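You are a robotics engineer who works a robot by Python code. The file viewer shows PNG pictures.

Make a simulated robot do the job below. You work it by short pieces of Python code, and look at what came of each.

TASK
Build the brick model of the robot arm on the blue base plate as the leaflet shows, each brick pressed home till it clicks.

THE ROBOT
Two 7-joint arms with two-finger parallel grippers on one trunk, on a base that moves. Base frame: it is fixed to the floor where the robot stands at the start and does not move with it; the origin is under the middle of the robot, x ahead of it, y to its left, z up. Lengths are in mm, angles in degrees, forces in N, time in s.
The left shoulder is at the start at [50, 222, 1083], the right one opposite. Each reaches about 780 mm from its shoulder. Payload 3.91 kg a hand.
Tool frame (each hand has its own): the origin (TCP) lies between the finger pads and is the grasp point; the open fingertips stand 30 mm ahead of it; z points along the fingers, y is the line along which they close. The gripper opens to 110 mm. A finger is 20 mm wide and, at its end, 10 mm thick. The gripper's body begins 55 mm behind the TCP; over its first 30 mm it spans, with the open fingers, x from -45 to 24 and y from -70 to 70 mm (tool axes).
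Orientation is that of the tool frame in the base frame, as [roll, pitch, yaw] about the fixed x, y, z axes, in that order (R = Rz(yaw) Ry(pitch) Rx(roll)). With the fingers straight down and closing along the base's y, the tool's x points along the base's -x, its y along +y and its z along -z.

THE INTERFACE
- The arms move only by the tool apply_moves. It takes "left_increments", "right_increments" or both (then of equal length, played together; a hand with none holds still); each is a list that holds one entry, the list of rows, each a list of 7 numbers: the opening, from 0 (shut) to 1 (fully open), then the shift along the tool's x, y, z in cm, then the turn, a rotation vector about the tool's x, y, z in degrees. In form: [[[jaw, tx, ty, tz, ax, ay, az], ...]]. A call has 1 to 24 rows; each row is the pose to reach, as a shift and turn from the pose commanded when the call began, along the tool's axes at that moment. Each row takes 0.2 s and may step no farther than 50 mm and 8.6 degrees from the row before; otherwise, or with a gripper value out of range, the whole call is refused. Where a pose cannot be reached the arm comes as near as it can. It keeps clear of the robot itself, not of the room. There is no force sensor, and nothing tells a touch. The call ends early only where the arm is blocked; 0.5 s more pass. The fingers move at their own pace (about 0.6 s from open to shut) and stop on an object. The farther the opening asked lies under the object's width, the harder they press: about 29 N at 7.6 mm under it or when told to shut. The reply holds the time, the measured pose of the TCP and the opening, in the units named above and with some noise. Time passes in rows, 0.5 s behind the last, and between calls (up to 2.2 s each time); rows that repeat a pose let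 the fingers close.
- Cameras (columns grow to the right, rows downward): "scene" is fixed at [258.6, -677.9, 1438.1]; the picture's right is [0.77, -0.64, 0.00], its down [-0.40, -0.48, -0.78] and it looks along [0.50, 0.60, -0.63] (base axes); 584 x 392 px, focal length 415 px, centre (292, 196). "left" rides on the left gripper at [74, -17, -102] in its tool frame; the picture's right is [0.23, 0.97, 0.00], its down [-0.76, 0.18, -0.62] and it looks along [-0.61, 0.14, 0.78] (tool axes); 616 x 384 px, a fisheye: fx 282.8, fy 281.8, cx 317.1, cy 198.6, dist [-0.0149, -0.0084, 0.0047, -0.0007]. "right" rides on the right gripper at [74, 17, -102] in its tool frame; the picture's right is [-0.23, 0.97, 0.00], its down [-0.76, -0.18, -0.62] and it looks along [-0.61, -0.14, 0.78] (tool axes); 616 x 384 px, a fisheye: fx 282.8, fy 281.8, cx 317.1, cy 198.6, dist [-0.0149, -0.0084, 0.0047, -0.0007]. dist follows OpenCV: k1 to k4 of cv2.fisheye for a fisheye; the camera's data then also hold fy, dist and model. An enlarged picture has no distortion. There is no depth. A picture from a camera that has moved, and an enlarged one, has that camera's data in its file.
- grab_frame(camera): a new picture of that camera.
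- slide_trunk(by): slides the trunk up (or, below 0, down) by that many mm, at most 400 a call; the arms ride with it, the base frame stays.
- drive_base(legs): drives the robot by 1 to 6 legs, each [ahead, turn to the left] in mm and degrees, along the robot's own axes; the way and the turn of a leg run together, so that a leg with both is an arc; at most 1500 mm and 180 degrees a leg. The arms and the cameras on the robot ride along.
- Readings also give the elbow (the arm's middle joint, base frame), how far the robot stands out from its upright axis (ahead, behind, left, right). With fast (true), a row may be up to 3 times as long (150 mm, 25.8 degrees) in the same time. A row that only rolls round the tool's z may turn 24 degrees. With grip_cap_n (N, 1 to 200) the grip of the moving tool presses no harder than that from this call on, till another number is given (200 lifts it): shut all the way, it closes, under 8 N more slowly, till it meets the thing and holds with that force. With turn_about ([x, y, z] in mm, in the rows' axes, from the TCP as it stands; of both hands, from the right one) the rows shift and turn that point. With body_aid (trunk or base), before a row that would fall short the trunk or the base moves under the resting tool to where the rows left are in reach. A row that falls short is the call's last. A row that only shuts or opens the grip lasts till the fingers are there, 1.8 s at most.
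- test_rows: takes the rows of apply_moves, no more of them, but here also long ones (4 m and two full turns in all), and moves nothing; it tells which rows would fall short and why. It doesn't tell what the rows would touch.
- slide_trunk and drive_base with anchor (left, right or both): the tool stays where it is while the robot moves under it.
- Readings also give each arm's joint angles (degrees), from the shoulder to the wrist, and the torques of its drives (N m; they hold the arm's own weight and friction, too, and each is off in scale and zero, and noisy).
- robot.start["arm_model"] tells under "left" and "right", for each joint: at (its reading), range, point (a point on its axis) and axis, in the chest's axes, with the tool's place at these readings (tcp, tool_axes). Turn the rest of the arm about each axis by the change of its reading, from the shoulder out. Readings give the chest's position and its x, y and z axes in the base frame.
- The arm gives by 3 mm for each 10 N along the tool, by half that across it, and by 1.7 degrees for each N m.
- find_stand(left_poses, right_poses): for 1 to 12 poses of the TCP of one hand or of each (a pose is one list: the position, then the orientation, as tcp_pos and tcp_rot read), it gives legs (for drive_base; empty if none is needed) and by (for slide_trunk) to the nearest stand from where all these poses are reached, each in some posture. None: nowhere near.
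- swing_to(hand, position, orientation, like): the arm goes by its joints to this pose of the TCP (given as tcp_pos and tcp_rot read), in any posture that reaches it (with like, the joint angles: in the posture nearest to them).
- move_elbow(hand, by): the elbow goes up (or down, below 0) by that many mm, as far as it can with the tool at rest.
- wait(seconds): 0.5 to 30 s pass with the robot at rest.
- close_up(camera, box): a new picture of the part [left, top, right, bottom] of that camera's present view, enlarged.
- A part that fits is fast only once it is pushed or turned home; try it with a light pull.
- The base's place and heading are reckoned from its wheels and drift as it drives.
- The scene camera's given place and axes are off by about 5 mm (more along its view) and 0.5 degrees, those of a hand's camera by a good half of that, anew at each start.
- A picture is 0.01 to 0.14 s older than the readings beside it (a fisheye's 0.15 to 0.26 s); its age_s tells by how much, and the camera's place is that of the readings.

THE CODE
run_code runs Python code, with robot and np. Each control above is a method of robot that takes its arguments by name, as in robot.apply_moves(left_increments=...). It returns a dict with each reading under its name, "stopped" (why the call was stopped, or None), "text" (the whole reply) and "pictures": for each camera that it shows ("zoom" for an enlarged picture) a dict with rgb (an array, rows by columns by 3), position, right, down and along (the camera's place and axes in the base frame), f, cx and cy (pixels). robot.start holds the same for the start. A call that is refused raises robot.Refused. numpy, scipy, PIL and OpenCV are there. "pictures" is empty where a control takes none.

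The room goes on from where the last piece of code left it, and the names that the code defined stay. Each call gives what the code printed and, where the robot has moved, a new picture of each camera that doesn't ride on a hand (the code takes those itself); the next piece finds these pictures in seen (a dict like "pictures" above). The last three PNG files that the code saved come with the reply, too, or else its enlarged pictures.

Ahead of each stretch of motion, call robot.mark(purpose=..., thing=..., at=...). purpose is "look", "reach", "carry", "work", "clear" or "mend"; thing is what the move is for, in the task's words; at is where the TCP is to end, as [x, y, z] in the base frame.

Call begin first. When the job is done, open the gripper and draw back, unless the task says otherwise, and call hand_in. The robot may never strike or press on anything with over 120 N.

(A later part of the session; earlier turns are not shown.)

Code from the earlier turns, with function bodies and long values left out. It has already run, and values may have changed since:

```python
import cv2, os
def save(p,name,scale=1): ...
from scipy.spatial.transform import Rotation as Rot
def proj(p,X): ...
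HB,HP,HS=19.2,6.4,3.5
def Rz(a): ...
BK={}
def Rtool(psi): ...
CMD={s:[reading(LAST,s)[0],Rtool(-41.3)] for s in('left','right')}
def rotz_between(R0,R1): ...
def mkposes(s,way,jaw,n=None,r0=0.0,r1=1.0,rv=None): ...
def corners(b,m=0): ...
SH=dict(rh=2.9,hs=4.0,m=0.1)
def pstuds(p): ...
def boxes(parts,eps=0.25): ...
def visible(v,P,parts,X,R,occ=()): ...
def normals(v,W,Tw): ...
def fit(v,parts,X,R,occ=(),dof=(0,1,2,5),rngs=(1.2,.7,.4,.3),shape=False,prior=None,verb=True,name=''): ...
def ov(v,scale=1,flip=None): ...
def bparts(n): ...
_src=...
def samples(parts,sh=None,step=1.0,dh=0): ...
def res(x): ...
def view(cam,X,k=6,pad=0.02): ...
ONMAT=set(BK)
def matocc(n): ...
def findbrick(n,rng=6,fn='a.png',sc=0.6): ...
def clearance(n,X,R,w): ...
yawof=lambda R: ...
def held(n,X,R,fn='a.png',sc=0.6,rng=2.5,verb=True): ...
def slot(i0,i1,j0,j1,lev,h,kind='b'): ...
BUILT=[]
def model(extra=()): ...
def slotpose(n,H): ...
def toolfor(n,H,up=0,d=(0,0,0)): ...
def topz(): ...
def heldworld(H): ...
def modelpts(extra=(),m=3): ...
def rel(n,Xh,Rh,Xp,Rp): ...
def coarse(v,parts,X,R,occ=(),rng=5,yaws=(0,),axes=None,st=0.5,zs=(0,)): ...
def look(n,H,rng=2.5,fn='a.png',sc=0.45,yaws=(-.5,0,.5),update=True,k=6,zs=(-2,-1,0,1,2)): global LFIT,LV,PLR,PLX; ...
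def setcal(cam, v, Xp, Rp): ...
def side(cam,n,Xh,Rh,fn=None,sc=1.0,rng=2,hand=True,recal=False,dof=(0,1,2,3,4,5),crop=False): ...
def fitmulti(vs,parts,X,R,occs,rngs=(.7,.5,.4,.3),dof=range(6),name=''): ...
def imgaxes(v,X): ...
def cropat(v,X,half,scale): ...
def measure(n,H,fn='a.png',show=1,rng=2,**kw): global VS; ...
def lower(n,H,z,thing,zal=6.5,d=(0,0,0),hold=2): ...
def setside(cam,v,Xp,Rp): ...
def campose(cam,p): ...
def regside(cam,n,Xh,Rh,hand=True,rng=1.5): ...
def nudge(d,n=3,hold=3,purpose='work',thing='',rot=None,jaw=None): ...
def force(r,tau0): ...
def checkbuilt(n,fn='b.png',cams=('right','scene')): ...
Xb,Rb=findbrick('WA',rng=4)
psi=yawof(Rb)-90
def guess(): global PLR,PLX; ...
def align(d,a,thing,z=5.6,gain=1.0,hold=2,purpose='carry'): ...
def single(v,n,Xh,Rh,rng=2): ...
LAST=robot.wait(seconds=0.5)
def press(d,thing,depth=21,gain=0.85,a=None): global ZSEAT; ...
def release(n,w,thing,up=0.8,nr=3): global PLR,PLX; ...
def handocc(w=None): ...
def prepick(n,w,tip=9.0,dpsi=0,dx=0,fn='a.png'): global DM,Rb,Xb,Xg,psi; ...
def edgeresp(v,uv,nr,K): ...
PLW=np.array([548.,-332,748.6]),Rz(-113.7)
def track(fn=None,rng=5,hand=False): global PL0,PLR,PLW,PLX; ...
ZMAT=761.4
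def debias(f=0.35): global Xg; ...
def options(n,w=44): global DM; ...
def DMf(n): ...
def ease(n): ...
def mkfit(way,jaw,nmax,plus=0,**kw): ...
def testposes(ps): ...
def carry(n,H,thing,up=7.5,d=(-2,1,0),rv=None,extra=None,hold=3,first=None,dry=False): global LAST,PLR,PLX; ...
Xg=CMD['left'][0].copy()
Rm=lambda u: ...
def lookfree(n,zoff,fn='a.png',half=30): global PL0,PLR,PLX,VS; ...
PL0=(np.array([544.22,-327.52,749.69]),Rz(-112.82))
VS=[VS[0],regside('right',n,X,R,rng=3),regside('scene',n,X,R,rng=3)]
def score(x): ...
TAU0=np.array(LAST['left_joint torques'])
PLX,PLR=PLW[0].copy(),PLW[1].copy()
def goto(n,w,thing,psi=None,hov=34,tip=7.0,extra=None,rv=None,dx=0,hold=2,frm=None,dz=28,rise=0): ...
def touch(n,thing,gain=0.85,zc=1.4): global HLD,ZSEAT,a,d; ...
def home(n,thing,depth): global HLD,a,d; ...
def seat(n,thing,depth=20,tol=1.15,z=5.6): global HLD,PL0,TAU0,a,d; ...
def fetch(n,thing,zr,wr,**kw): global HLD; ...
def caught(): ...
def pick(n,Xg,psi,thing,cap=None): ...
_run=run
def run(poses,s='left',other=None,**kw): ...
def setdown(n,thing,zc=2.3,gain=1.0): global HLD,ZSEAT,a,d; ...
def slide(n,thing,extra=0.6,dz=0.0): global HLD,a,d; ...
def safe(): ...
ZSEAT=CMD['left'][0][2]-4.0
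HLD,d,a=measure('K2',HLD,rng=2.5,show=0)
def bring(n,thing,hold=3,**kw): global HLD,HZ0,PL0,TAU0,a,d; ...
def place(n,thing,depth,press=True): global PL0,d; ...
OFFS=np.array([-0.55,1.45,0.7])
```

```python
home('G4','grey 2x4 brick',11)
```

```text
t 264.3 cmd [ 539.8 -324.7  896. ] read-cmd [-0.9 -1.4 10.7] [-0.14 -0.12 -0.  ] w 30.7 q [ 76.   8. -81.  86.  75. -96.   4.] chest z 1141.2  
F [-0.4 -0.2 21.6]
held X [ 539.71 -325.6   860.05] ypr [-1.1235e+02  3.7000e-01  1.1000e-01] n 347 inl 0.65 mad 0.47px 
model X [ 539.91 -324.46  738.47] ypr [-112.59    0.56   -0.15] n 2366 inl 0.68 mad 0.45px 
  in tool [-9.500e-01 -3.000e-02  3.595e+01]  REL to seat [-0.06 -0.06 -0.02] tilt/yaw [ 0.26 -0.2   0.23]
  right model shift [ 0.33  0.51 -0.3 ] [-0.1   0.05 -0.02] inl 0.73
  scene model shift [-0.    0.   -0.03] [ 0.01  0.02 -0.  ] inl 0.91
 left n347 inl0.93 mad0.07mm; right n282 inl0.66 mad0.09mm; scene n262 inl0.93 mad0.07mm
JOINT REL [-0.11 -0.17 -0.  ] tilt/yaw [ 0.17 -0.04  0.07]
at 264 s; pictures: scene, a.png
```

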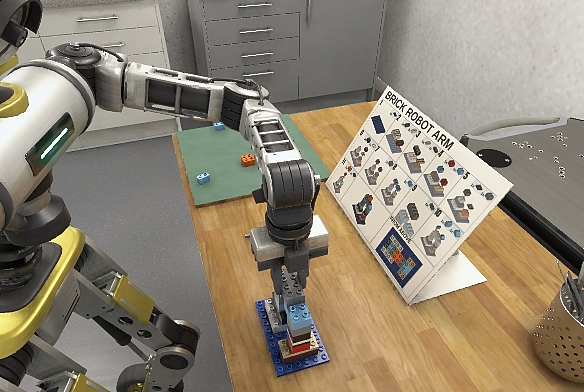

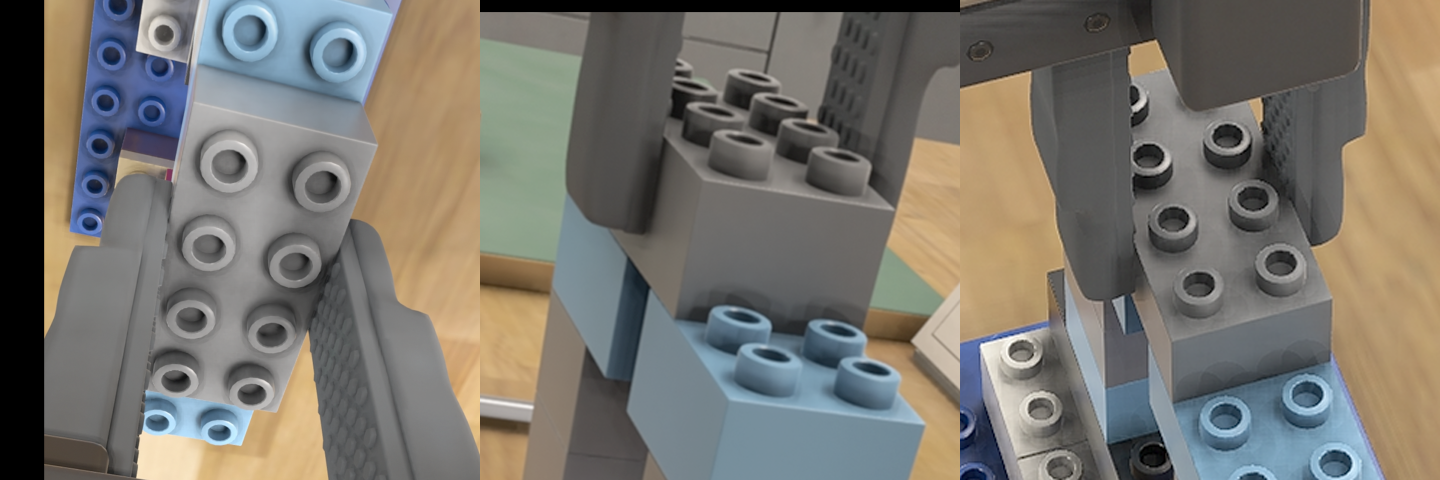

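```python
release('G4',43,'grey 2x4 brick',up=0.0)
goto('B1',46,'light blue 1x2 brick',psi=-88.75,dx=4.5,hov=30,dz=22,extra=[np.array([700,-30,930.])],frm=[685,125,868])
prepick('B1',46,tip=7,dx=4.5);Xg[2]=ZMAT+37.3
track();checkbuilt('G4',fn='b.png')
```

```text
t 265.6 cmd [ 539.8 -324.7  907.1] read-cmd [-0.9 -1.3 -0.2] [-0.01 -0.06 -0.  ] w 43.4 q [ 76.   9. -81.  86.  75. -96.   5.] chest z 1138.8  
18 rows
t 269.3 cmd [651.9 177.8 828.4] read-cmd [-2.4 -1.8 -0.6] [ 0.2   0.1  -0.15] w 45.8 q [ 58. 114. -97. 133.  72. -55. -23.] chest z 1138.5  
B1 X [653.38 172.69 760.52] ypr [1.77 0.5  0.04] n 230 inl 0.83 mad 0.18px 
  vs map [ 3.3  0.2 -1.5]
grasp [653.2 177.2 797.5] -88.2 [(88.8, 'O'), (237.1, 'SL')]
plate moved [0.15 0.06 0.  ] -0.07 inl 0.85 now [ 540.3 -326.5  748.6] -112.41
  right model shift [-0.12 -0.12 -0.18] [-0.01  0.06  0.05] inl 0.75
  scene model shift [-0.05  0.07  0.02] [0.08 0.06 0.02] inl 0.91
 right n387 inl0.71 mad0.06mm; scene n473 inl0.98 mad0.04mm
PLACED G4 [-0.03 -0.17  0.04] [ 0.21 -0.07  0.04]
at 269 s; pictures: scene, a.png, b.png
```

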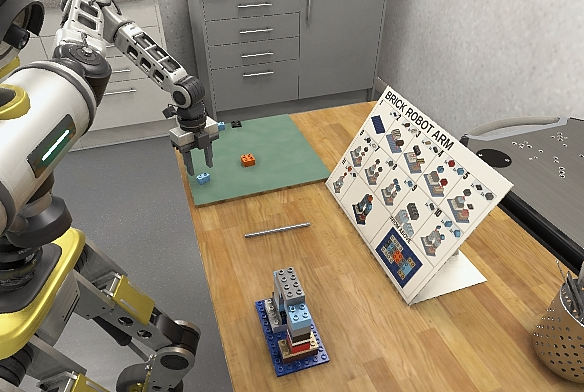

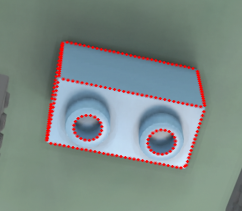

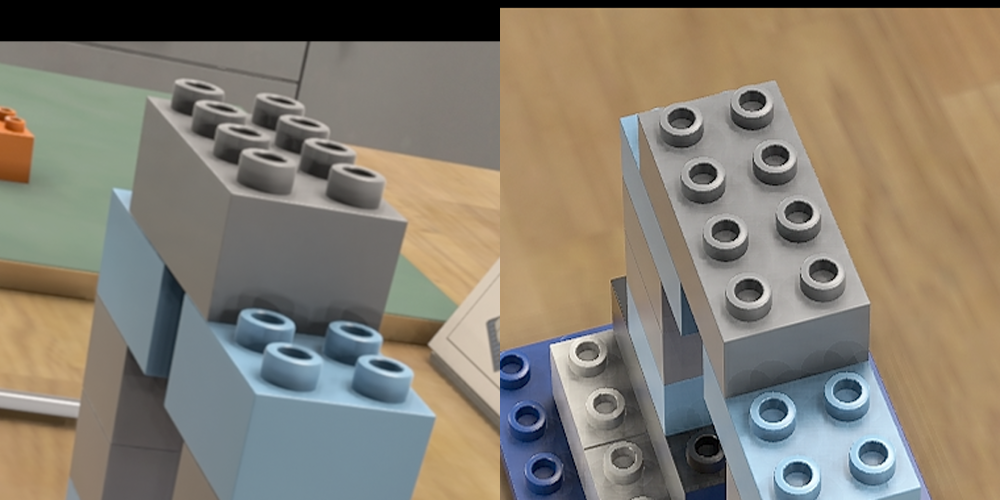

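```python
debias(0.4);Xg=Xg+Rtool(psi)[:,0]*0.3
pick('B1',Xg,psi,'light blue 1x2 brick')
HLD=held('B1',np.r_[Xb[:2],ZMAT],Rb,fn='a.png',rng=3,sc=.4)
assert -7<HLD[0][0]<-3.4 and 35<HLD[0][2]<40
bring('B1','light blue 1x2 brick',d=(-5,0.3,0),first=[Xg+[0,0,40],Xg+[35,-50,75]],extra=[np.array([690,-40,925.])])
```

```text
t 271.2 cmd [652.3 176.8 798.7] read-cmd [ 0.5 -0.1 -0.3] [ 0.2   0.01 -0.17] w 30.6 q [  56.  109. -101.  130.   67.  -50.  -19.] chest z 1138.5  
held B1 X [652.39 171.41 762.56] ypr [ 0.37  0.28 -0.23] n 132 inl 0.77 mad 0.13px 
  in tool [-5.37 -0.04 36.14]
19 rows
t 275.1 cmd [ 559.2 -278.6  914.5] read-cmd [-1.  -0.5 -0. ] [-0.17 -0.15 -0.09] w 30.6 q [ 77.  18. -82.  98.  78. -96.   8.] chest z 1141.0  
held X [ 557.26 -283.98  877.57] ypr [-22.52   0.31   1.07] n 132 inl 0.77 mad 0.15px 
model X [ 540.32 -324.95  749.05] ypr [-112.66    0.46   -0.23] n 2014 inl 0.77 mad 0.42px 
  in tool [-5.69  0.07 36.97]  REL to seat [-5.36 -0.66  6.56] tilt/yaw [-0.09  0.61  0.13]
  right model shift [0.02 0.14 0.07] [ 0.02 -0.03 -0.01] inl 0.71
  scene model shift [0.08 0.01 0.13] [ 0.06 -0.01  0.  ] inl 0.91
 left n113 inl0.88 mad0.02mm; right n121 inl0.24 mad0.17mm; scene n123 inl0.54 mad0.18mm
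JOINT REL [-5.32 -0.89  6.47] tilt/yaw [-0.23  0.63  0.03]
at 275 s; pictures: scene, a.png
```

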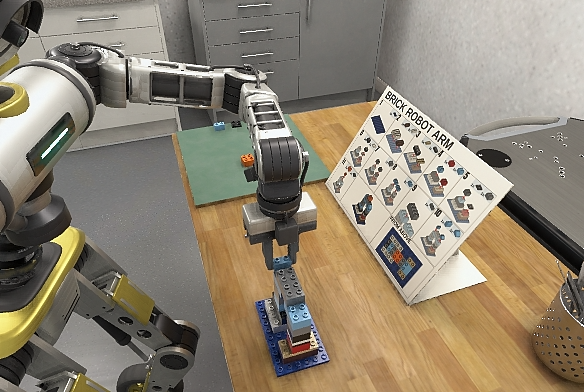

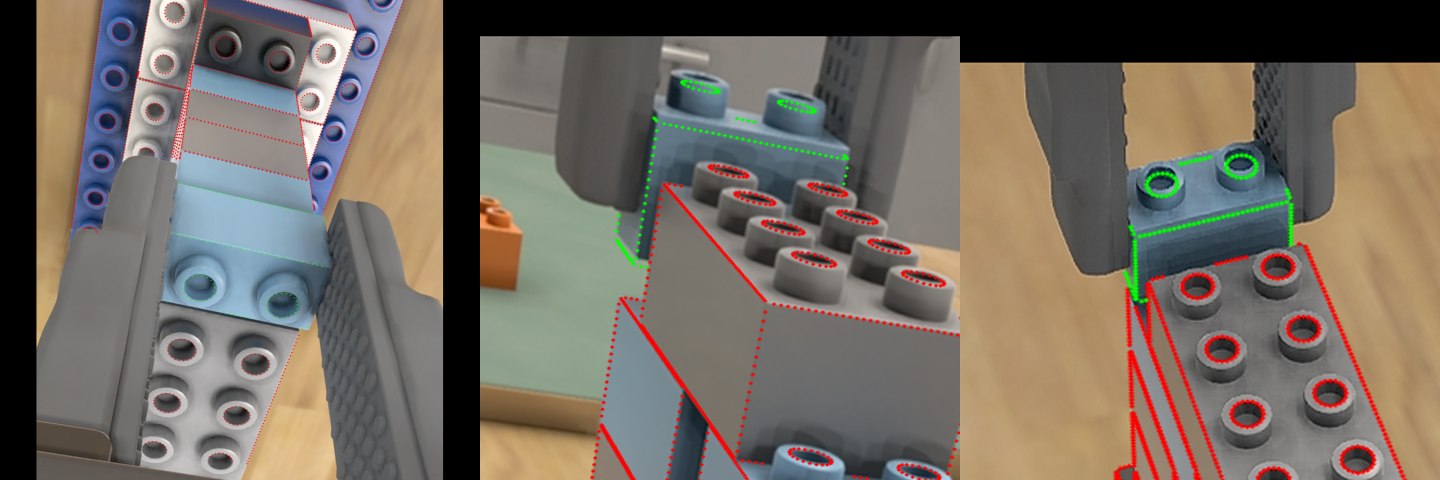

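```python
def measure(n,H,fn='a.png',show=1,rng=2,**kw):
    global VS
    H=look(n,H,fn=None,rng=rng,**kw);Xh,Rh=LFIT[:2]
    VS=[LV,regside('right',n,Xh,Rh),regside('scene',n,Xh,Rh)]
    for v in VS: v['ov']=v['ov'][-1:]
    oc=[handocc(),(boxes(model(),eps=.6),PLX,PLR)]
    los=LV['position']-Xh;los/=np.linalg.norm(los);ts=np.arange(-2.5,2.51,.1);sc=0*ts;P,T,K=samples(bparts(n))
    for v in VS[1:]:
        ok=visible(v,P,bparts(n),Xh,Rh,oc)
        if ok.sum()<10: continue
        W=P[ok]@Rh.T+Xh;uv,nr,t=normals(v,W,T[ok]@Rh.T)
        UV=proj(v,(W[:,None]+ts[None,:,None]*los).reshape(-1,3)).reshape(len(W),len(ts),2);e=np.sqrt(edgeresp(v,UV,nr,K)).mean(0);sc+=e/e.mean()
    tb=ts[sc.argmax()];Xh=Xh+tb*los
    Xh,Rh=fitmulti(VS,bparts(n),Xh,Rh,[oc]*3,name='los %.1f'%tb)
    d,a=rel(n,Xh,Rh,PLX,PLR);Xt,Rt=CMD['left'];H=(Rt.T@(Xh-Xt),Rt.T@Rh);print('JOINT REL',d.round(2),'tilt/yaw',a.round(2),'in tool',H[0].round(2))
    for v in VS: v['show']=show
    if fn: save(np.hstack([cropat(v,Xh+[0,0,4],h,480) for v,h in zip(VS,(50,42,42))]),fn)
    return H,d,a
HLD,d,a=measure('B1',HLD);HZ0=HLD[0][2]
```

```text
held X [ 557.26 -284.11  877.37] ypr [-22.63   0.49   1.13] n 113 inl 0.73 mad 0.26px 
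model X [ 540.35 -324.96  749.1 ] ypr [-112.65    0.44   -0.21] n 2014 inl 0.75 mad 0.44px 
  in tool [-5.82  0.12 37.17]  REL to seat [-5.21 -0.6   6.32] tilt/yaw [-0.27  0.69  0.01]
  right model shift [-0.02 -0.03  0.02] [0.   0.01 0.01] inl 0.71
  scene model shift [ 0.02 -0.    0.04] [0. 0. 0.] inl 0.91
Traceback (most recent call last):
  File "code92", line 20, in <module>
    HLD,d,a=measure('B1',HLD);HZ0=HLD[0][2]
            ~~~~~~~^^^^^^^^^^
  File "code92", line 13, in measure
    UV=proj(v,(W[:,None]+ts[None,:,None]*los).reshape(-1,3)).reshape(len(W),len(ts),2);e=np.sqrt(edgeresp(v,UV,nr,K)).mean(0);sc+=e/e.mean()
                                                                                                 ~~~~~~~~^^^^^^^^^^^
  File "code46", line 6, in edgeresp
    return np.where((K[:,None]>0)&(g.mean(2)<0),0.7*m,m)
                    ~~~~~~~~~~~~~^^~~~~~~~~~~~~
ValueError: operands could not be broadcast together with shapes (292,1) (121,51)
at 275 s; pictures: 2235_zoom.png, 2236_zoom.png, 2237_zoom.png
```

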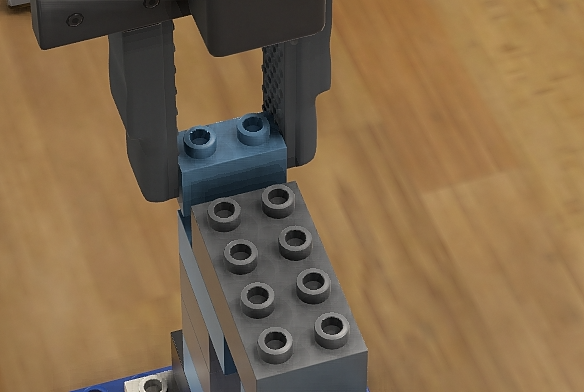

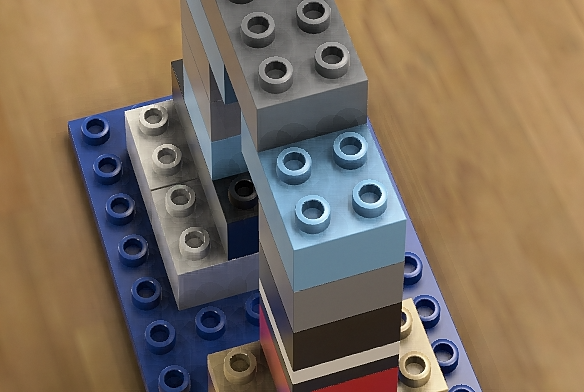

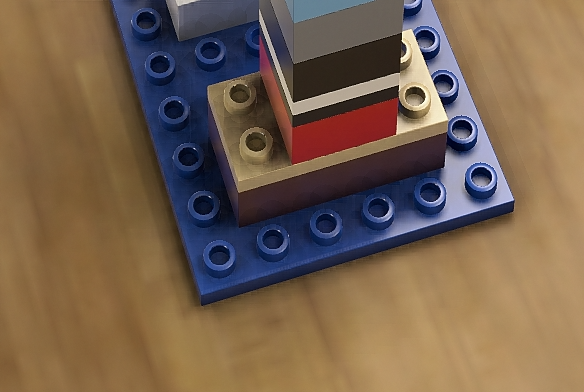

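```python
def measure(n,H,fn='a.png',show=1,rng=2,**kw):
    global VS
    H=look(n,H,fn=None,rng=rng,**kw);Xh,Rh=LFIT[:2]
    VS=[LV,regside('right',n,Xh,Rh),regside('scene',n,Xh,Rh)]
    for v in VS: v['ov']=v['ov'][-1:]
    oc=[handocc(),(boxes(model(),eps=.6),PLX,PLR)]
    los=LV['position']-Xh;los/=np.linalg.norm(los);ts=np.arange(-2.5,2.51,.1);sc=0*ts;P,T,K=samples(bparts(n))
    for v in VS[1:]:
        ok=visible(v,P,bparts(n),Xh,Rh,oc)
        if ok.sum()<10: continue
        W=P[ok]@Rh.T+Xh;uv,nr,t=normals(v,W,T[ok]@Rh.T)
        UV=proj(v,(W[:,None]+ts[None,:,None]*los).reshape(-1,3)).reshape(len(W),len(ts),2);e=np.sqrt(edgeresp(v,UV,nr,K[ok])).mean(0);sc+=e/e.mean()
    tb=ts[sc.argmax()];Xh=Xh+tb*los
    Xh,Rh=fitmulti(VS,bparts(n),Xh,Rh,[oc]*3,name='los %.1f'%tb)
    d,a=rel(n,Xh,Rh,PLX,PLR);Xt,Rt=CMD['left'];H=(Rt.T@(Xh-Xt),Rt.T@Rh);print('JOINT REL',d.round(2),'tilt/yaw',a.round(2),'in tool',H[0].round(2))
    for v in VS: v['show']=show
    if fn: save(np.hstack([cropat(v,Xh+[0,0,4],h,480) for v,h in zip(VS,(40,32,32))]),fn)
    return H,d,a
HLD,d,a=measure('B1',HLD);HZ0=HLD[0][2]
```

```text
held X [ 557.26 -284.12  877.34] ypr [-22.59   0.39   1.13] n 113 inl 0.76 mad 0.22px 
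model X [ 540.35 -324.99  749.05] ypr [-112.66    0.45   -0.2 ] n 2014 inl 0.78 mad 0.43px 
  in tool [-5.83  0.13 37.2 ]  REL to seat [-5.22 -0.59  6.34] tilt/yaw [-0.19  0.69  0.06]
  right model shift [ 0.02  0.02 -0.02] [ 0.   -0.02 -0.01] inl 0.72
  scene model shift [ 0.01 -0.01  0.03] [-0.  0.  0.] inl 0.91
los 1.4 left n111 inl0.88 mad0.05mm; right n121 inl0.87 mad0.13mm; scene n122 inl0.98 mad0.07mm
JOINT REL [-5.83 -0.79  7.49] tilt/yaw [0.14 0.33 0.2 ] in tool [-5.23 -0.05 36.04]
at 275 s; pictures: a.png
```

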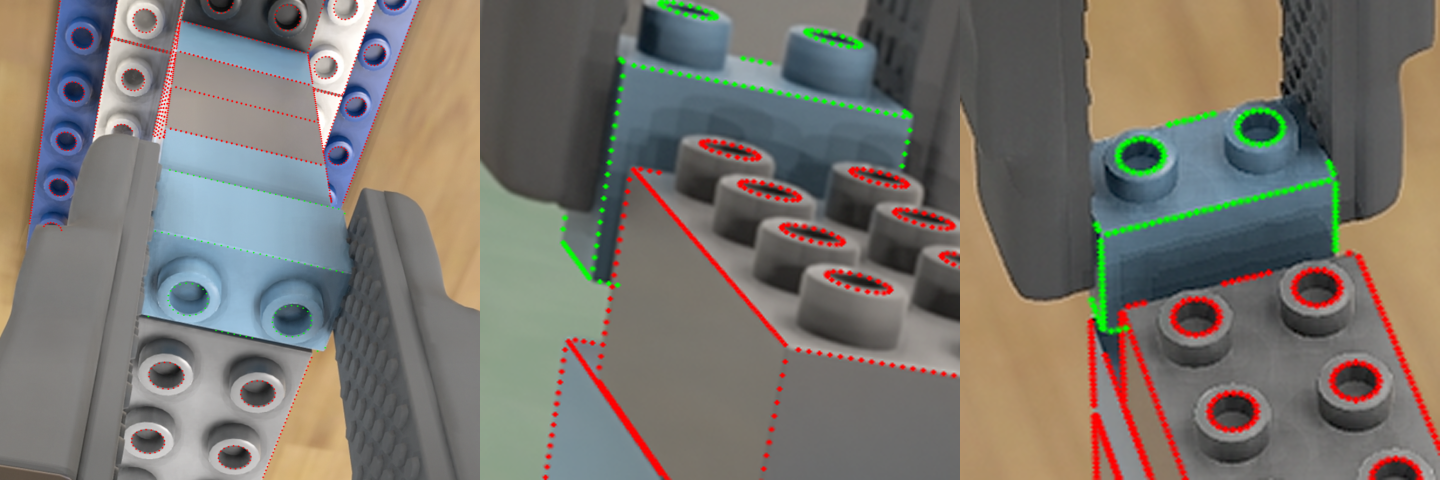

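```python
def safe(): return np.abs(d[:2]).max()<8 and 5<d[2]<10 and np.abs(a).max()<2 and LV['inl']>0.45
def setdown(n,thing,zc=2.3,gain=1.0):
    global ZSEAT,HLD,d,a
    X0,R0=CMD['left'];piv=X0+R0@HLD[0];ZSEAT=X0[2]-d[2]
    dR=Rot.from_rotvec(PLR@np.radians(-np.array(a))).as_matrix();R1=dR@R0;rv=rotz_between(R0,R1)
    Xz=lambda z:piv+PLR@np.array([-d[0]*gain,-d[1]*gain,z-d[2]])-R1@HLD[0]
    z1=min(d[2],5.8);big=np.linalg.norm(d[:2])>3.5
    ps=[(X0+(Xz(z1)-X0)*u,Rot.from_rotvec(rv*u).as_matrix()@R0,0.0) for u in([.45,.85] if big else [.7])]+[(Xz(z),R1,0.0) for z in([z1,5.4,5.0,4.3,3.2,zc] if big else [z1,5.2,4.4,3.3,zc])]
    robot.mark(purpose='work',thing=thing+': set on the studs',at=list(map(float,ps[-1][0])))
    r=run(ps+[ps[-1]]*2);print('F',force(r,TAU0).round(1))
    guess();HLD,d,a=measure(n,HLD,rng=2.5,show=0)
place('B1','light blue 1x2 brick',9.5)
```

```text
hover - prior [-0.31  0.51 -0.25]
t 277.2 cmd [ 557.5 -284.2  908.9] read-cmd [-1.2  0.2  0.7] [-0.31 -0.04  0.21] w 30.7 q [ 77.  18. -82.  96.  78. -95.   7.] chest z 1141.0  
F [-1.3 -0.1  3.2]
held X [ 555.32 -289.82  871.78] ypr [-22.72   0.68   0.86] n 113 inl 0.73 mad 0.22px 
model X [ 540.06 -324.85  747.71] ypr [-112.93    0.59   -0.16] n 2136 inl 0.72 mad 0.45px 
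  in tool [-5.82  0.13 37.2 ]  REL to seat [0.51 0.06 2.06] tilt/yaw [-0.52  0.26  0.2 ]
  right model shift [ 0.05  0.31 -0.17] [-0.05  0.   -0.1 ] inl 0.72
  scene model shift [-0.03  0.2  -0.05] [-0.01  0.   -0.1 ] inl 0.91
los 1.4 left n113 inl0.84 mad0.03mm; right n94 inl0.71 mad0.15mm; scene n112 inl0.90 mad0.04mm
JOINT REL [-0.11 -0.21  3.23] tilt/yaw [-0.17 -0.05  0.41] in tool [-5.21 -0.13 36.02]
t 278.3 cmd [ 557.5 -284.2  897.7] read-cmd [ 0.2 -0.1  9.1] [-0.34 -0.14  0.21] w 30.7 q [ 76.  18. -82.  96.  77. -94.   7.] chest z 1141.6  
F [-4.  -0.5 18.5]
held X [ 555.3  -289.85  860.5 ] ypr [-22.75   0.59   0.81] n 113 inl 0.73 mad 0.33px 
model X [ 539.56 -324.43  739.37] ypr [-112.96    0.67   -0.43] n 2121 inl 0.75 mad 0.46px 
  in tool [-5.86  0.12 37.26]  REL to seat [ 0.62  0.1  -0.92] tilt/yaw [-0.16  0.14  0.21]
  right model shift [ 0.5   0.91 -0.5 ] [-0.08  0.02 -0.05] inl 0.72
  scene model shift [0.23 0.35 0.02] [-0.01 -0.01 -0.05] inl 0.91
los 1.4 left n113 inl0.88 mad0.05mm; right n82 inl0.77 mad0.15mm; scene n108 inl0.87 mad0.05mm
JOINT REL [-0.01 -0.15  0.28] tilt/yaw [ 0.1  -0.26  0.44] in tool [-5.24 -0.1  36.05]
at 278 s; pictures: scene, a.png
```

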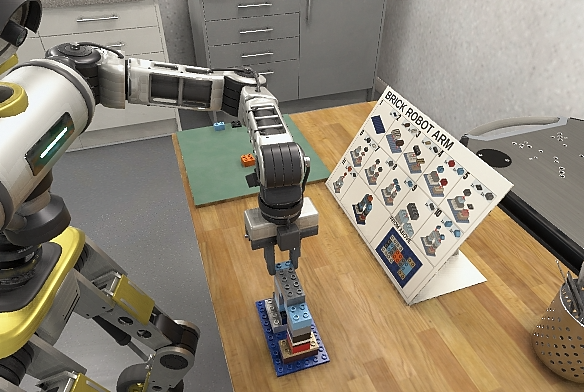

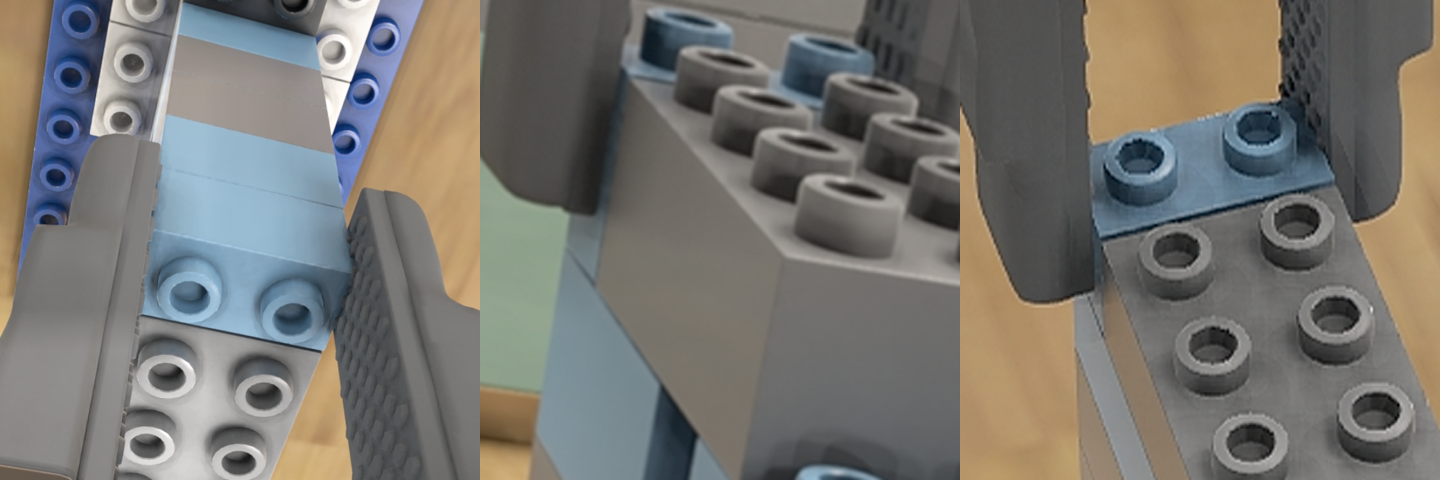

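```python
r=nudge([0,0,-4],n=1,hold=2,thing='light blue 1x2 brick: press home');print(force(r,TAU0))
guess();HLD,d,a=measure('B1',HLD,rng=2.5,show=0,fn=None)
Xh=heldworld(HLD)[0]
save(np.hstack([cropat(VS[0],Xh+PLR@[-8,0,2],22,600),cropat(VS[1],Xh+PLR@[0,-16,5],18,600)]),'a.png')
```

```text
t 279.0 cmd [ 557.5 -284.2  893.7] read-cmd [ 0.2 -0.2 13. ] [-0.51 -0.28  0.01] w 30.7 q [ 76.  18. -82.  96.  77. -94.   7.] chest z 1141.6  
tau [3.73, -1.68, -0.56, 1.41, -0.58, 0.92, -0.16] q [76.5, 17.7, -82.2, 95.9, 77.3, -94.3, 6.9]
[-4.86193482 -0.85920633 24.13721981]
held X [ 555.36 -289.76  856.51] ypr [-22.51   0.59   1.27] n 113 inl 0.75 mad 0.37px 
model X [ 539.69 -324.31  735.56] ypr [-112.84    0.67   -0.43] n 2121 inl 0.74 mad 0.45px 
  in tool [-5.79  0.15 37.24]  REL to seat [ 0.68  0.13 -1.09] tilt/yaw [-0.16  0.6   0.31]
  right model shift [ 0.18  0.21 -0.11] [-0.02  0.02  0.  ] inl 0.72
  scene model shift [ 0.02  0.01 -0.01] [-0.02 -0.01 -0.01] inl 0.91
los 1.5 left n114 inl0.84 mad0.05mm; right n82 inl0.71 mad0.15mm; scene n109 inl0.83 mad0.08mm
JOINT REL [-0.01 -0.17  0.2 ] tilt/yaw [-0.05  0.21  0.39] in tool [-5.12 -0.13 35.95]
at 279 s; pictures: scene, a.png
```

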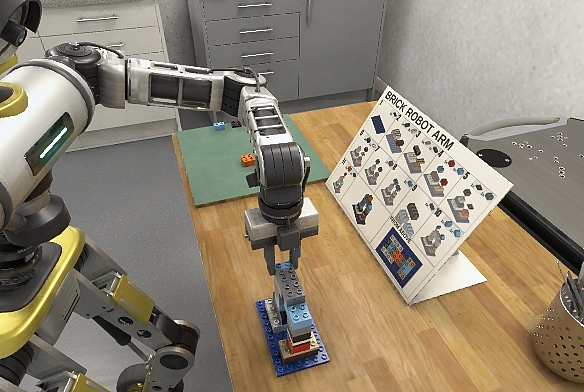

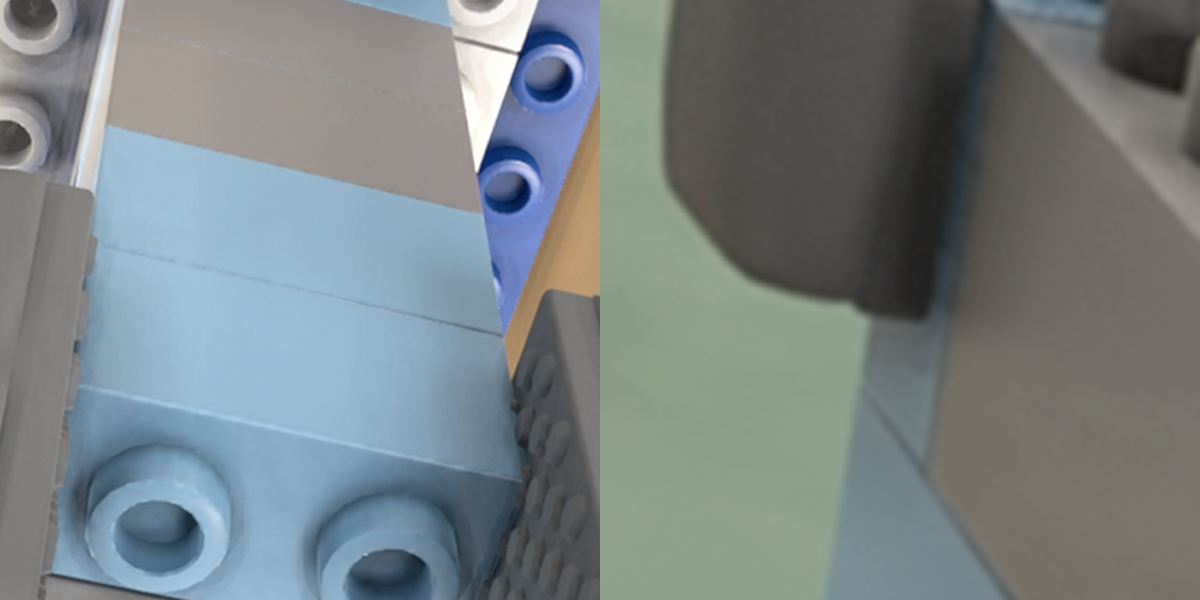

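```python
BK['SL']['yaw']=69.0
release('B1',43,'light blue 1x2 brick',up=0.0)
R0=CMD['left'][1];rvv=rotz_between(R0,Rtool(69));ang=np.linalg.norm(rvv)
if rvv[2]<0: rvv=rvv/ang*(ang-2*np.pi)
print(np.degrees(rvv))
goto('SL',44,'light blue slope brick',psi=69,dx=2,rv=rvv,extra=[np.array([725,30,945.])])
if True: LAST=robot.wait(seconds=0.5)
prepick('SL',44,tip=6.5,dx=2);Xg[2]=ZMAT+36.8
track();checkbuilt('B1',fn=None)
```

```text
t 280.3 cmd [ 557.5 -284.2  907.1] read-cmd [ 0.4 -0.4 -0.1] [-0.12 -0.11  0.01] w 42.1 q [ 77.  18. -82.  96.  78. -95.   7.] chest z 1140.8  
[  0.40725512   0.39619323 180.30535969]
Traceback (most recent call last):
  File "code96", line 7, in <module>
    goto('SL',44,'light blue slope brick',psi=69,dx=2,rv=rvv,extra=[np.array([725,30,945.])])
    ~~~~^^^^^^^^^^^^^^^^^^^^^^^^^^^^^^^^^^^^^^^^^^^^^^^^^^^^^^^^^^^^^^^^^^^^^^^^^^^^^^^^^^^^^
  File "code68", line 9, in goto
    ps=mkfit(way,lambda u:j0+(w/110-j0)*np.clip((u-.15)/.4,0,1),23,r0=0.08,r1=0.93,rv=rv);testposes(ps)
                                                                                          ~~~~~~~~~^^^^
  File "code56", line 14, in testposes
    t=robot.test_rows(left_increments=[torows('left',ps if len(ps)<=24 else ps[1::2]+[ps[-1]])])['text'];assert t.startswith('every row'),t
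                                                                                                                ~~~~~~~~~~~~^^^^^^^^^^^^^
AssertionError: left hand would fall short: row 14, 15, 16 (row 14: joint 7 at its end (1 is at the shoulder); short by 15.0 mm and 114.0 degrees; another posture of the arm reaches the last pose; with body_aid the robot looks for a place from which the rows are in reach)
at 280 s; pictures: scene
```

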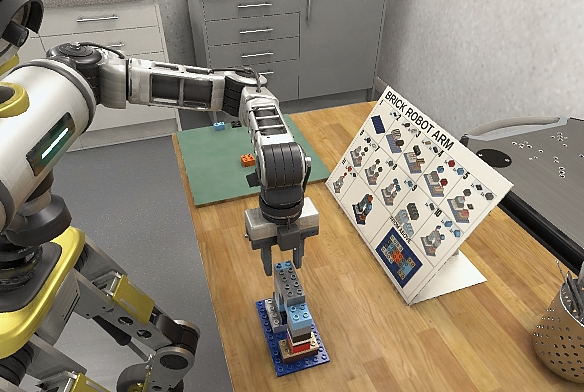

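```python
def torows(s,poses):
    X0,R0=CMD[s];out=[];prev=np.zeros(3)
    for X,R,j in poses:
        r=Rot.from_matrix(R0.T@R).as_rotvec(degrees=True);nr=np.linalg.norm(r)
        if nr>90:
            alt=r/nr*(nr-360)
            if np.linalg.norm(alt-prev)<np.linalg.norm(r-prev): r=alt
        prev=r;out.append([float(j)]+list(map(float,R0.T@(X-X0)/10))+list(map(float,r)))
    return out
def run(poses,s='left',other=None,**kw):
    if len(poses)>24: print('split',len(poses))
    return _run(poses,s,other,**kw)
goto('SL',44,'light blue slope brick',psi=69,dx=2,rv=rvv,extra=[np.array([725,30,945.])])
LAST=robot.wait(seconds=0.5)
prepick('SL',44,tip=6.5,dx=2);Xg[2]=ZMAT+36.8
track();checkbuilt('B1',fn=None)
```

```text
30 rows
split 30
t 285.6 cmd [802.6 291.5 874.9] read-cmd [-0.1 -0.1 -0.7] [-0.08 -0.12  0.29] w 43.5 q [ 66. 110. -90.  93.  98. -67.  74.] chest z 1140.7  
t 287.2 cmd [840.8 392.1 832.4] read-cmd [-0.4  0.8 -0.5] [-0.35 -0.08 -0.4 ] w 43.5 q [  65.  101. -101.   62.  113.  -62.   65.] chest z 1140.7  
SL X [841.65 391.98 761.63] ypr [69.53 -0.44  0.21] n 197 inl 0.91 mad 0.19px 
  vs map [ 4.1 -3.1 -0.4]
grasp [841.  390.1 798.1] 69.5 [(5.1, 'KP2'), (199.5, 'O')]
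plate moved [0.24 0.6  0.  ] -0.11 inl 0.89 now [ 540.8 -327.   748.6] -112.52
  right model shift [-0.09  0.04 -0.14] [-0.02  0.    0.  ] inl 0.72
  scene model shift [0.11 0.05 0.26] [ 0.11  0.04 -0.01] inl 0.92
 right n112 inl0.90 mad0.09mm; scene n163 inl0.85 mad0.06mm
PLACED B1 [ 0.16 -0.12  0.22] [-0.04 -0.38 -0.01]
at 288 s; pictures: scene, a.png
```

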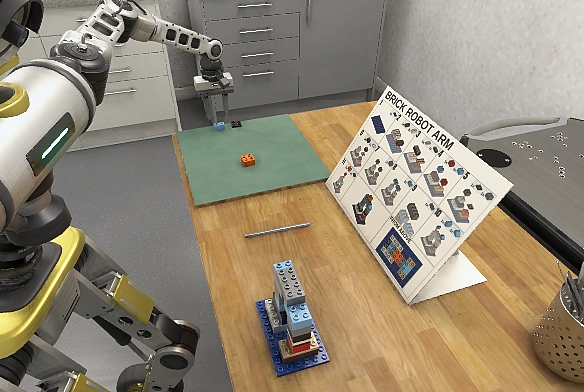

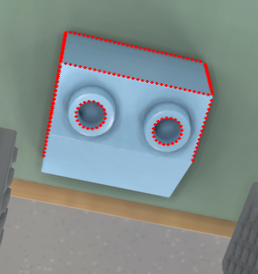

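```python
debias(0.4)
pick('SL',Xg,psi,'light blue slope brick')
HLD=held('SL',np.r_[Xb[:2],ZMAT],Rb,fn='a.png',rng=3,sc=.4)
assert -4.2<HLD[0][0]<1 and 35<HLD[0][2]<39 and abs(HLD[0][1])<1
PL0=(PLW[0]+OFFS,Rz(yawof(PLW[1])-0.1));PLX,PLR=PL0[0].copy(),PL0[1].copy()
Xs,Rs=slotpose('SL',HLD);print('slot rot',yawof(PLR.T@Rs));assert abs(yawof(PLR.T@Rs))<1
Xt,Rt=toolfor('SL',HLD,7.5,(5,0.3,0));X0,R0=CMD['left'];Xup=Xt+[0,0,36]+PLR@[1,0,0]
rvv=rotz_between(R0,Rt);ang=np.linalg.norm(rvv)
if rvv[2]>0: rvv=rvv/ang*(ang-2*np.pi)
print(np.degrees(rvv))
way=[X0+[0,0,50],np.r_[X0[:2]+.1*(Xt-X0)[:2],885],np.array([725,30,940.]),np.r_[Xt[:2]+.14*(X0-Xt)[:2],Xup[2]+16],Xup+[0,0,14],(Xup,Rt)]
ps=mkposes('left',way,0.0,n=24,rv=rvv)
inc=np.r_[2,5,np.full(20,8.4),6,3];inc=inc/inc.sum();w=np.cumsum(inc);print(inc.max()*np.degrees(np.linalg.norm(rvv)))
ps=[(p[0],Rot.from_rotvec(rvv*u).as_matrix()@R0,0.0) for p,u in zip(ps,w)]
print(max(np.linalg.norm(p[0]-q[0]) for p,q in zip(ps,ps[1:])));testposes(ps)
robot.mark(purpose='carry',thing='light blue slope brick',at=list(map(float,Xt)));ONMAT.discard('SL')
run(ps)
ps=[(Xup+(Xt-Xup)*u,Rt,0.0) for u in ease(4)];run(ps+[ps[-1]]*2);TAU0=np.array(LAST['left_joint torques'])
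guess();HLD,d,a=measure('SL',HLD,rng=3,show=1);HZ0=HLD[0][2];PL0=(PLX.copy(),PLR.copy())
```

```text
t 289.5 cmd [840.8 390.3 798.2] read-cmd [-0.2 -0.7 -2.1] [-0.28  0.11 -0.13] w 30.5 q [  63.   97. -108.   59.  120.  -56.   63.] chest z 1140.7  
held SL X [841.57 391.87 762.86] ypr [69.23 -0.26 -0.07] n 148 inl 0.86 mad 0.13px 
  in tool [-1.76 -0.15 35.34]
slot rot -1.3543160424413924e-15
[   0.25041253    0.34294017 -181.84216869]
8.301512944205971
45.24180474226054
t 294.7 cmd [ 520.4 -374.1  949.8] read-cmd [-0.3  0.3 -0.7] [-0.03  0.09  0.11] w 30.7 q [ 84.  -2. -81.  72.  82. -97.   2.] chest z 1136.8  
t 296.0 cmd [ 520.8 -373.1  913.8] read-cmd [-0.2  0.1  0. ] [-0.07 -0.01  0.11] w 30.7 q [ 81.  -2. -85.  72.  80. -93.   2.] chest z 1136.7  
held X [ 519.98 -374.28  878.26] ypr [-113.05    0.46   -0.51] n 148 inl 0.66 mad 0.18px 
model X [ 540.39 -325.81  749.53] ypr [-1.1277e+02  3.6000e-01 -4.0000e-02] n 1758 inl 0.60 mad 0.61px 
  in tool [-1.53 -0.39 35.49]  REL to seat [ 3.78 -0.14  7.45] tilt/yaw [-0.47  0.1  -0.28]
  right model shift [ 0.26 -0.09  0.14] [0.02 0.03 0.03] inl 0.72
  scene model shift [-0.08 -0.02 -0.19] [-0.11 -0.01 -0.03] inl 0.91
los -0.2 left n148 inl0.80 mad0.04mm; right n91 inl0.74 mad0.11mm; scene n48 inl1.00 mad0.06mm
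JOINT REL [ 3.73 -0.06  7.25] tilt/yaw [-0.14  0.44 -0.09] in tool [-1.48 -0.31 35.69]
at 296 s; pictures: scene, a.png
```

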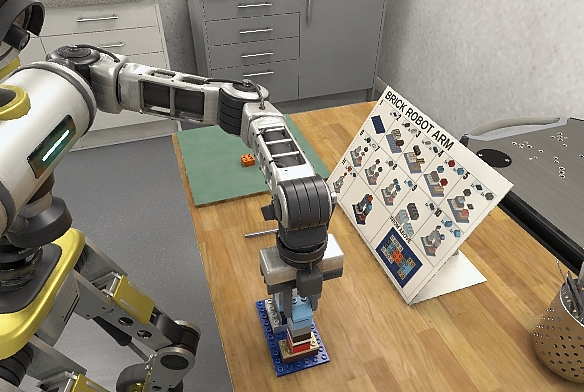

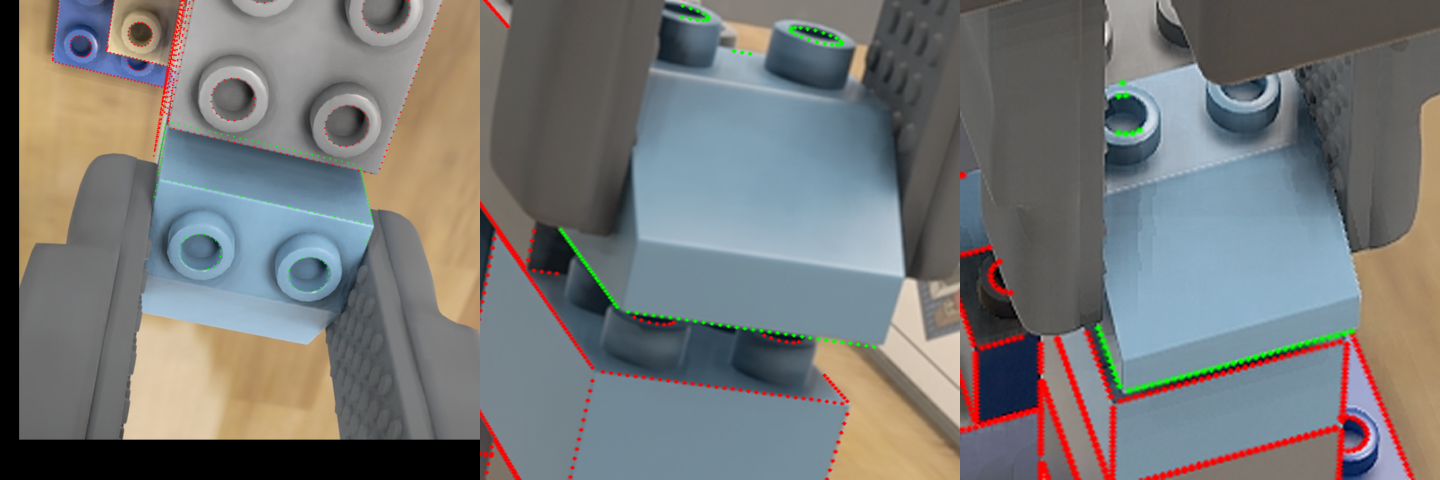

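```python
_s2=_src.replace("a,b,h=p['nx']*8-m,p['ny']*8-m,p['h']+dh;E=[]","a,b,h=p['nx']*8-m,p['ny']*8-m,p['h']+dh-0.3;E=[]").replace("return np.array(E,float)","return np.array(E,float)+[0,0,0.15]")
_s2=_s2.replace("E+=[((-a,-b,h),(-a,b,h))]","E+=[((-a,-b,h),(-a,b,h)),((a,-b,9.3),(a,b,9.3))]+[e for s in(-1,1) for e in(((a,s*b,0),(a,s*b,9.3)),((0,s*b,h),(a,s*b,9.3)))]")
exec(_s2)
def boxes(parts,eps=0.25):
    B=[]
    for p in parts:
        a,b=p['nx']*8-SH['m']-eps,p['ny']*8-SH['m']-eps
        if p['kind']=='s':
            B.append((p['off']+[-a,-b,eps],p['off']+[0,b,p['h']-eps]))
            for k in range(4): B.append((p['off']+[0,-b,eps],p['off']+[(k+1)*a/4,b,p['h']-2.4*(k+1)-eps-.1]))
        else: B.append((p['off']+[-a,-b,eps],p['off']+[a,b,p['h']-eps]))
        for c in pstuds(p): B.append((c+[-4.7,-4.7,0],c+[4.7,4.7,SH['hs']-0.1]))
    return np.array(B)
def look(n,H,rng=2.5,fn='a.png',sc=0.45,yaws=(-.5,0,.5),update=True,k=6,zs=(-2,-1,0,1,2)):
    global PLX,PLR,LV,LFIT
    Xh,Rh=heldworld(H);b=dict(BK[n]);b['c']=Xh;b['yaw']=yawof(Rh)
    v=view('left',np.vstack([modelpts(),corners(b,3)]),k=k);oc=[handocc()];LV=v
    oc2=oc+[(boxes(bparts(n),eps=-0.8),Xh,Rh)]
    Xp,Rp=coarse(v,model(),PLX,PLR,oc2,rng=rng,yaws=yaws,zs=zs,st=0.5 if rng>3 else .33)
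    Xp,Rp=fit(v,model(),Xp,Rp,oc2,rngs=(1,1,.7,.7),verb=False,dof=range(6))
    oc1=oc+[(boxes(model(),eps=.6),Xp,Rp)]
    Xh,Rh=coarse(v,bparts(n),Xh,Rh,oc1,rng=1.5,st=.25,zs=(-2,-1,0,1,2))
    Xh,Rh=fit(v,bparts(n),Xh,Rh,oc1,rngs=(.8,.5),verb=False);v['ov']=[]
    Xh,Rh=fit(v,bparts(n),Xh,Rh,oc1,dof=range(6),name='held',rngs=(.6,.5,.4,.3))
    Xp,Rp=fit(v,model(),Xp,Rp,oc+[(boxes(bparts(n),eps=-0.5),Xh,Rh)],dof=range(6),name='model',rngs=(.6,.4,.3))
    Xt,Rt=CMD['left'];H=(Rt.T@(Xh-Xt),Rt.T@Rh);LFIT=(Xh,Rh,Xp,Rp)
    if update: PLX,PLR=Xp,Rp
    if fn: save(ov(v,sc),fn)
    return H
HLD,d,a=measure('SL',HLD,rng=1.5,show=1,fn='b.png');HZ0=HLD[0][2]
assert abs(d[0]-3.73)<.5 and abs(d[2]-7.25)<.6
place('SL','light blue slope brick',13)
```

```text
held X [ 519.98 -374.32  878.24] ypr [-113.02    0.39   -0.48] n 154 inl 0.63 mad 0.17px 
model X [ 540.41 -325.84  749.55] ypr [-1.1278e+02  3.5000e-01 -3.0000e-02] n 1758 inl 0.59 mad 0.60px 
  right model shift [ 0.05 -0.04  0.04] [0.   0.01 0.  ] inl 0.72
  scene model shift [ 0.01 -0.    0.01] [ 0. -0. -0.] inl 0.91
los -0.2 left n185 inl0.68 mad0.05mm; right n153 inl0.58 mad0.08mm; scene n110 inl0.55 mad0.10mm
JOINT REL [ 3.73 -0.05  7.27] tilt/yaw [0.07 0.41 0.  ] in tool [-1.48 -0.3  35.65]
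hover - prior [0.21 0.28 0.25]
t 298.3 cmd [ 522.3 -369.3  908.1] read-cmd [ 0.5 -0.8  2. ] [-0.2   0.18  0.11] w 30.7 q [ 81.  -0. -85.  74.  80. -92.   2.] chest z 1136.7  
F [1.4 0.9 1.2]
held X [ 521.84 -371.35  872.27] ypr [-112.23   -0.55    0.85] n 141 inl 0.65 mad 0.22px 
model X [ 540.49 -325.44  748.13] ypr [-1.1276e+02  5.3000e-01 -1.0000e-02] n 1869 inl 0.60 mad 0.63px 
  right model shift [-0.39  0.21 -0.09] [-0.04 -0.06 -0.01] inl 0.71
  scene model shift [-0.24  0.09  0.  ] [-0.    0.    0.02] inl 0.92
los 0.2 left n140 inl0.69 mad0.03mm; right n158 inl0.56 mad0.09mm; scene n111 inl0.53 mad0.13mm
JOINT REL [-0.1   0.09  3.04] tilt/yaw [ 0.1  -0.11 -0.1 ] in tool [-1.53 -0.11 35.8 ]
t 299.4 cmd [ 522.3 -369.3  893.3] read-cmd [ 0.9  0.3 13.5] [0.18 0.03 0.01] w 30.7 q [ 80.  -1. -85.  73.  79. -92.   2.] chest z 1137.4  
F [-0.7 -0.4 23.4]
held X [ 521.9  -371.43  857.51] ypr [-112.18   -0.71    1.02] n 138 inl 0.64 mad 0.26px 
model X [ 540.44 -325.9   736.37] ypr [-1.1273e+02  3.3000e-01  5.0000e-02] n 1865 inl 0.61 mad 0.58px 
  right model shift [ 0.54  0.77 -0.77] [-0.05  0.19  0.03] inl 0.73
  scene model shift [-0.05  0.02 -0.11] [ 0.03  0.03 -0.01] inl 0.92
los 0.3 left n137 inl0.69 mad0.03mm; right n155 inl0.66 mad0.09mm; scene n110 inl0.46 mad0.08mm
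JOINT REL [0.   0.08 0.01] tilt/yaw [ 0.07 -0.33 -0.12] in tool [-1.63 -0.11 35.61]
at 299 s; pictures: scene, b.png, a.png
```

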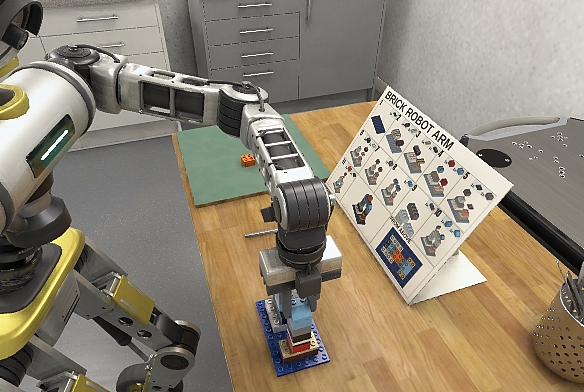

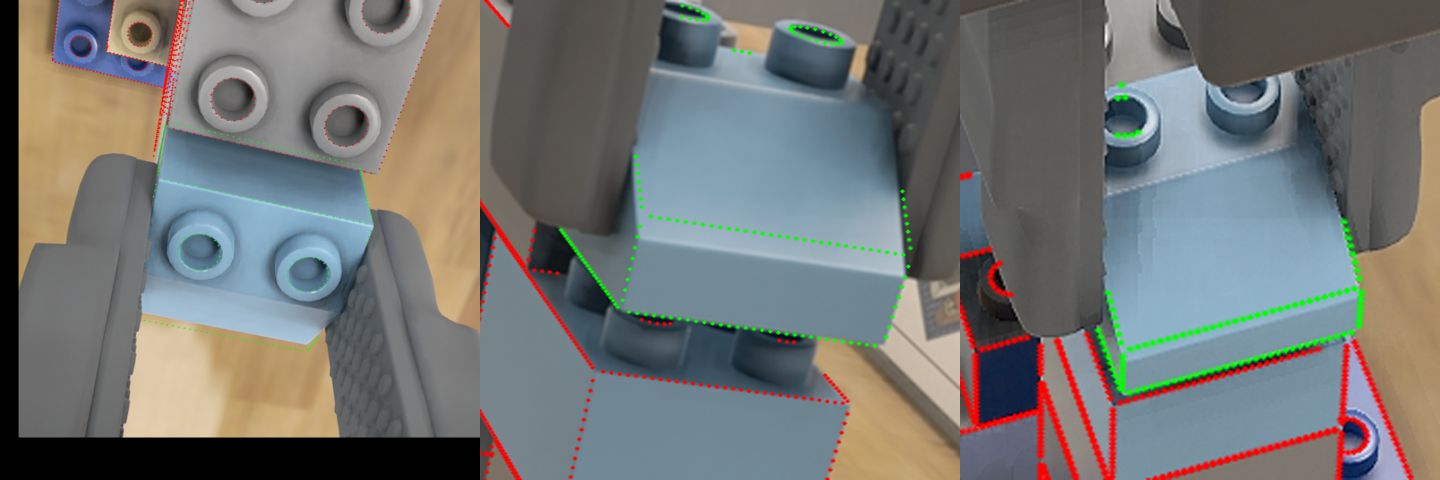

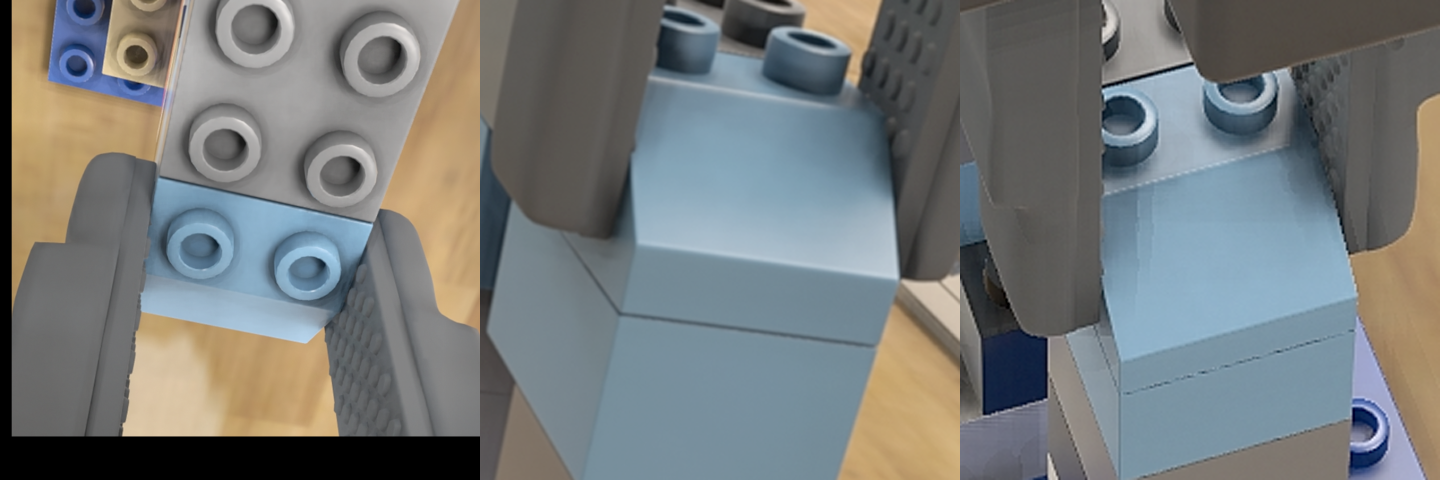

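```python
def seam(v,A,B,half=2.0,occ=()):
    """vertical brightness profile across the seam A-B (plate frame); returns the equivalent dark width in mm for 3 stretches"""
    A=np.array(A,float);B=np.array(B,float);zs=np.arange(-half,half+.01,.05);out=[]
    lin=(v['rgb'].astype(np.float32)/255)**2.2
    for u0,u1 in((.08,.35),(.35,.65),(.65,.92)):
        us=np.linspace(u0,u1,25);P=(A+us[:,None]*(B-A))[:,None]+zs[None,:,None]*np.array([0,0,1.])
        uv=proj(v,P.reshape(-1,3)@PLR.T+PLX).reshape(len(us),len(zs),2).astype(np.float32)
        pr=cv2.remap(lin,uv[...,0],uv[...,1],cv2.INTER_LINEAR).mean(0).mean(1)
        bg=np.interp(zs,[zs[5],zs[-6]],[pr[:10].mean(),pr[-10:].mean()]);out.append((round(float(((1-pr/bg)*.05).sum()),2),round(float(zs[pr.argmin()]),2)))
    return out
v=VS[1];e=15.75
print('slope front',seam(v,(48+e,-e,HP*19),(48+e,e,HP*19),1.5))
print('slope side',seam(v,(52,-e,HP*19),(48+e,-e,HP*19),1.5))
print('grey/grey front',seam(v,(-32+e,-e,HP*13),(-32+e,0,HP*13),1.5))
print('grey/grey side',seam(v,(-32-e,-e,HP*13),(-32+e,-e,HP*13),1.5))
print('B1 side',seam(v,(-47.7,-e,HP*19),(-32.3,-e,HP*19),1.5))
Xh=heldworld(HLD)[0];v['show']=0
save(cropat(v,PLX+PLR@[30,0,105],48,1000),'a.png')
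```

```text
slope front [(0.29, 0.0), (0.28, 0.05), (0.27, 0.05)]
slope side [(0.31, -0.2), (0.32, -0.15), (0.34, -0.15)]
grey/grey front [(0.14, -0.05), (0.15, -0.05), (0.09, 0.0)]
grey/grey side [(0.01, -0.5), (0.01, -0.45), (-0.01, 1.5)]
B1 side [(0.11, -0.2), (0.2, -0.2), (0.28, -0.15)]
at 299 s; pictures: a.png
```

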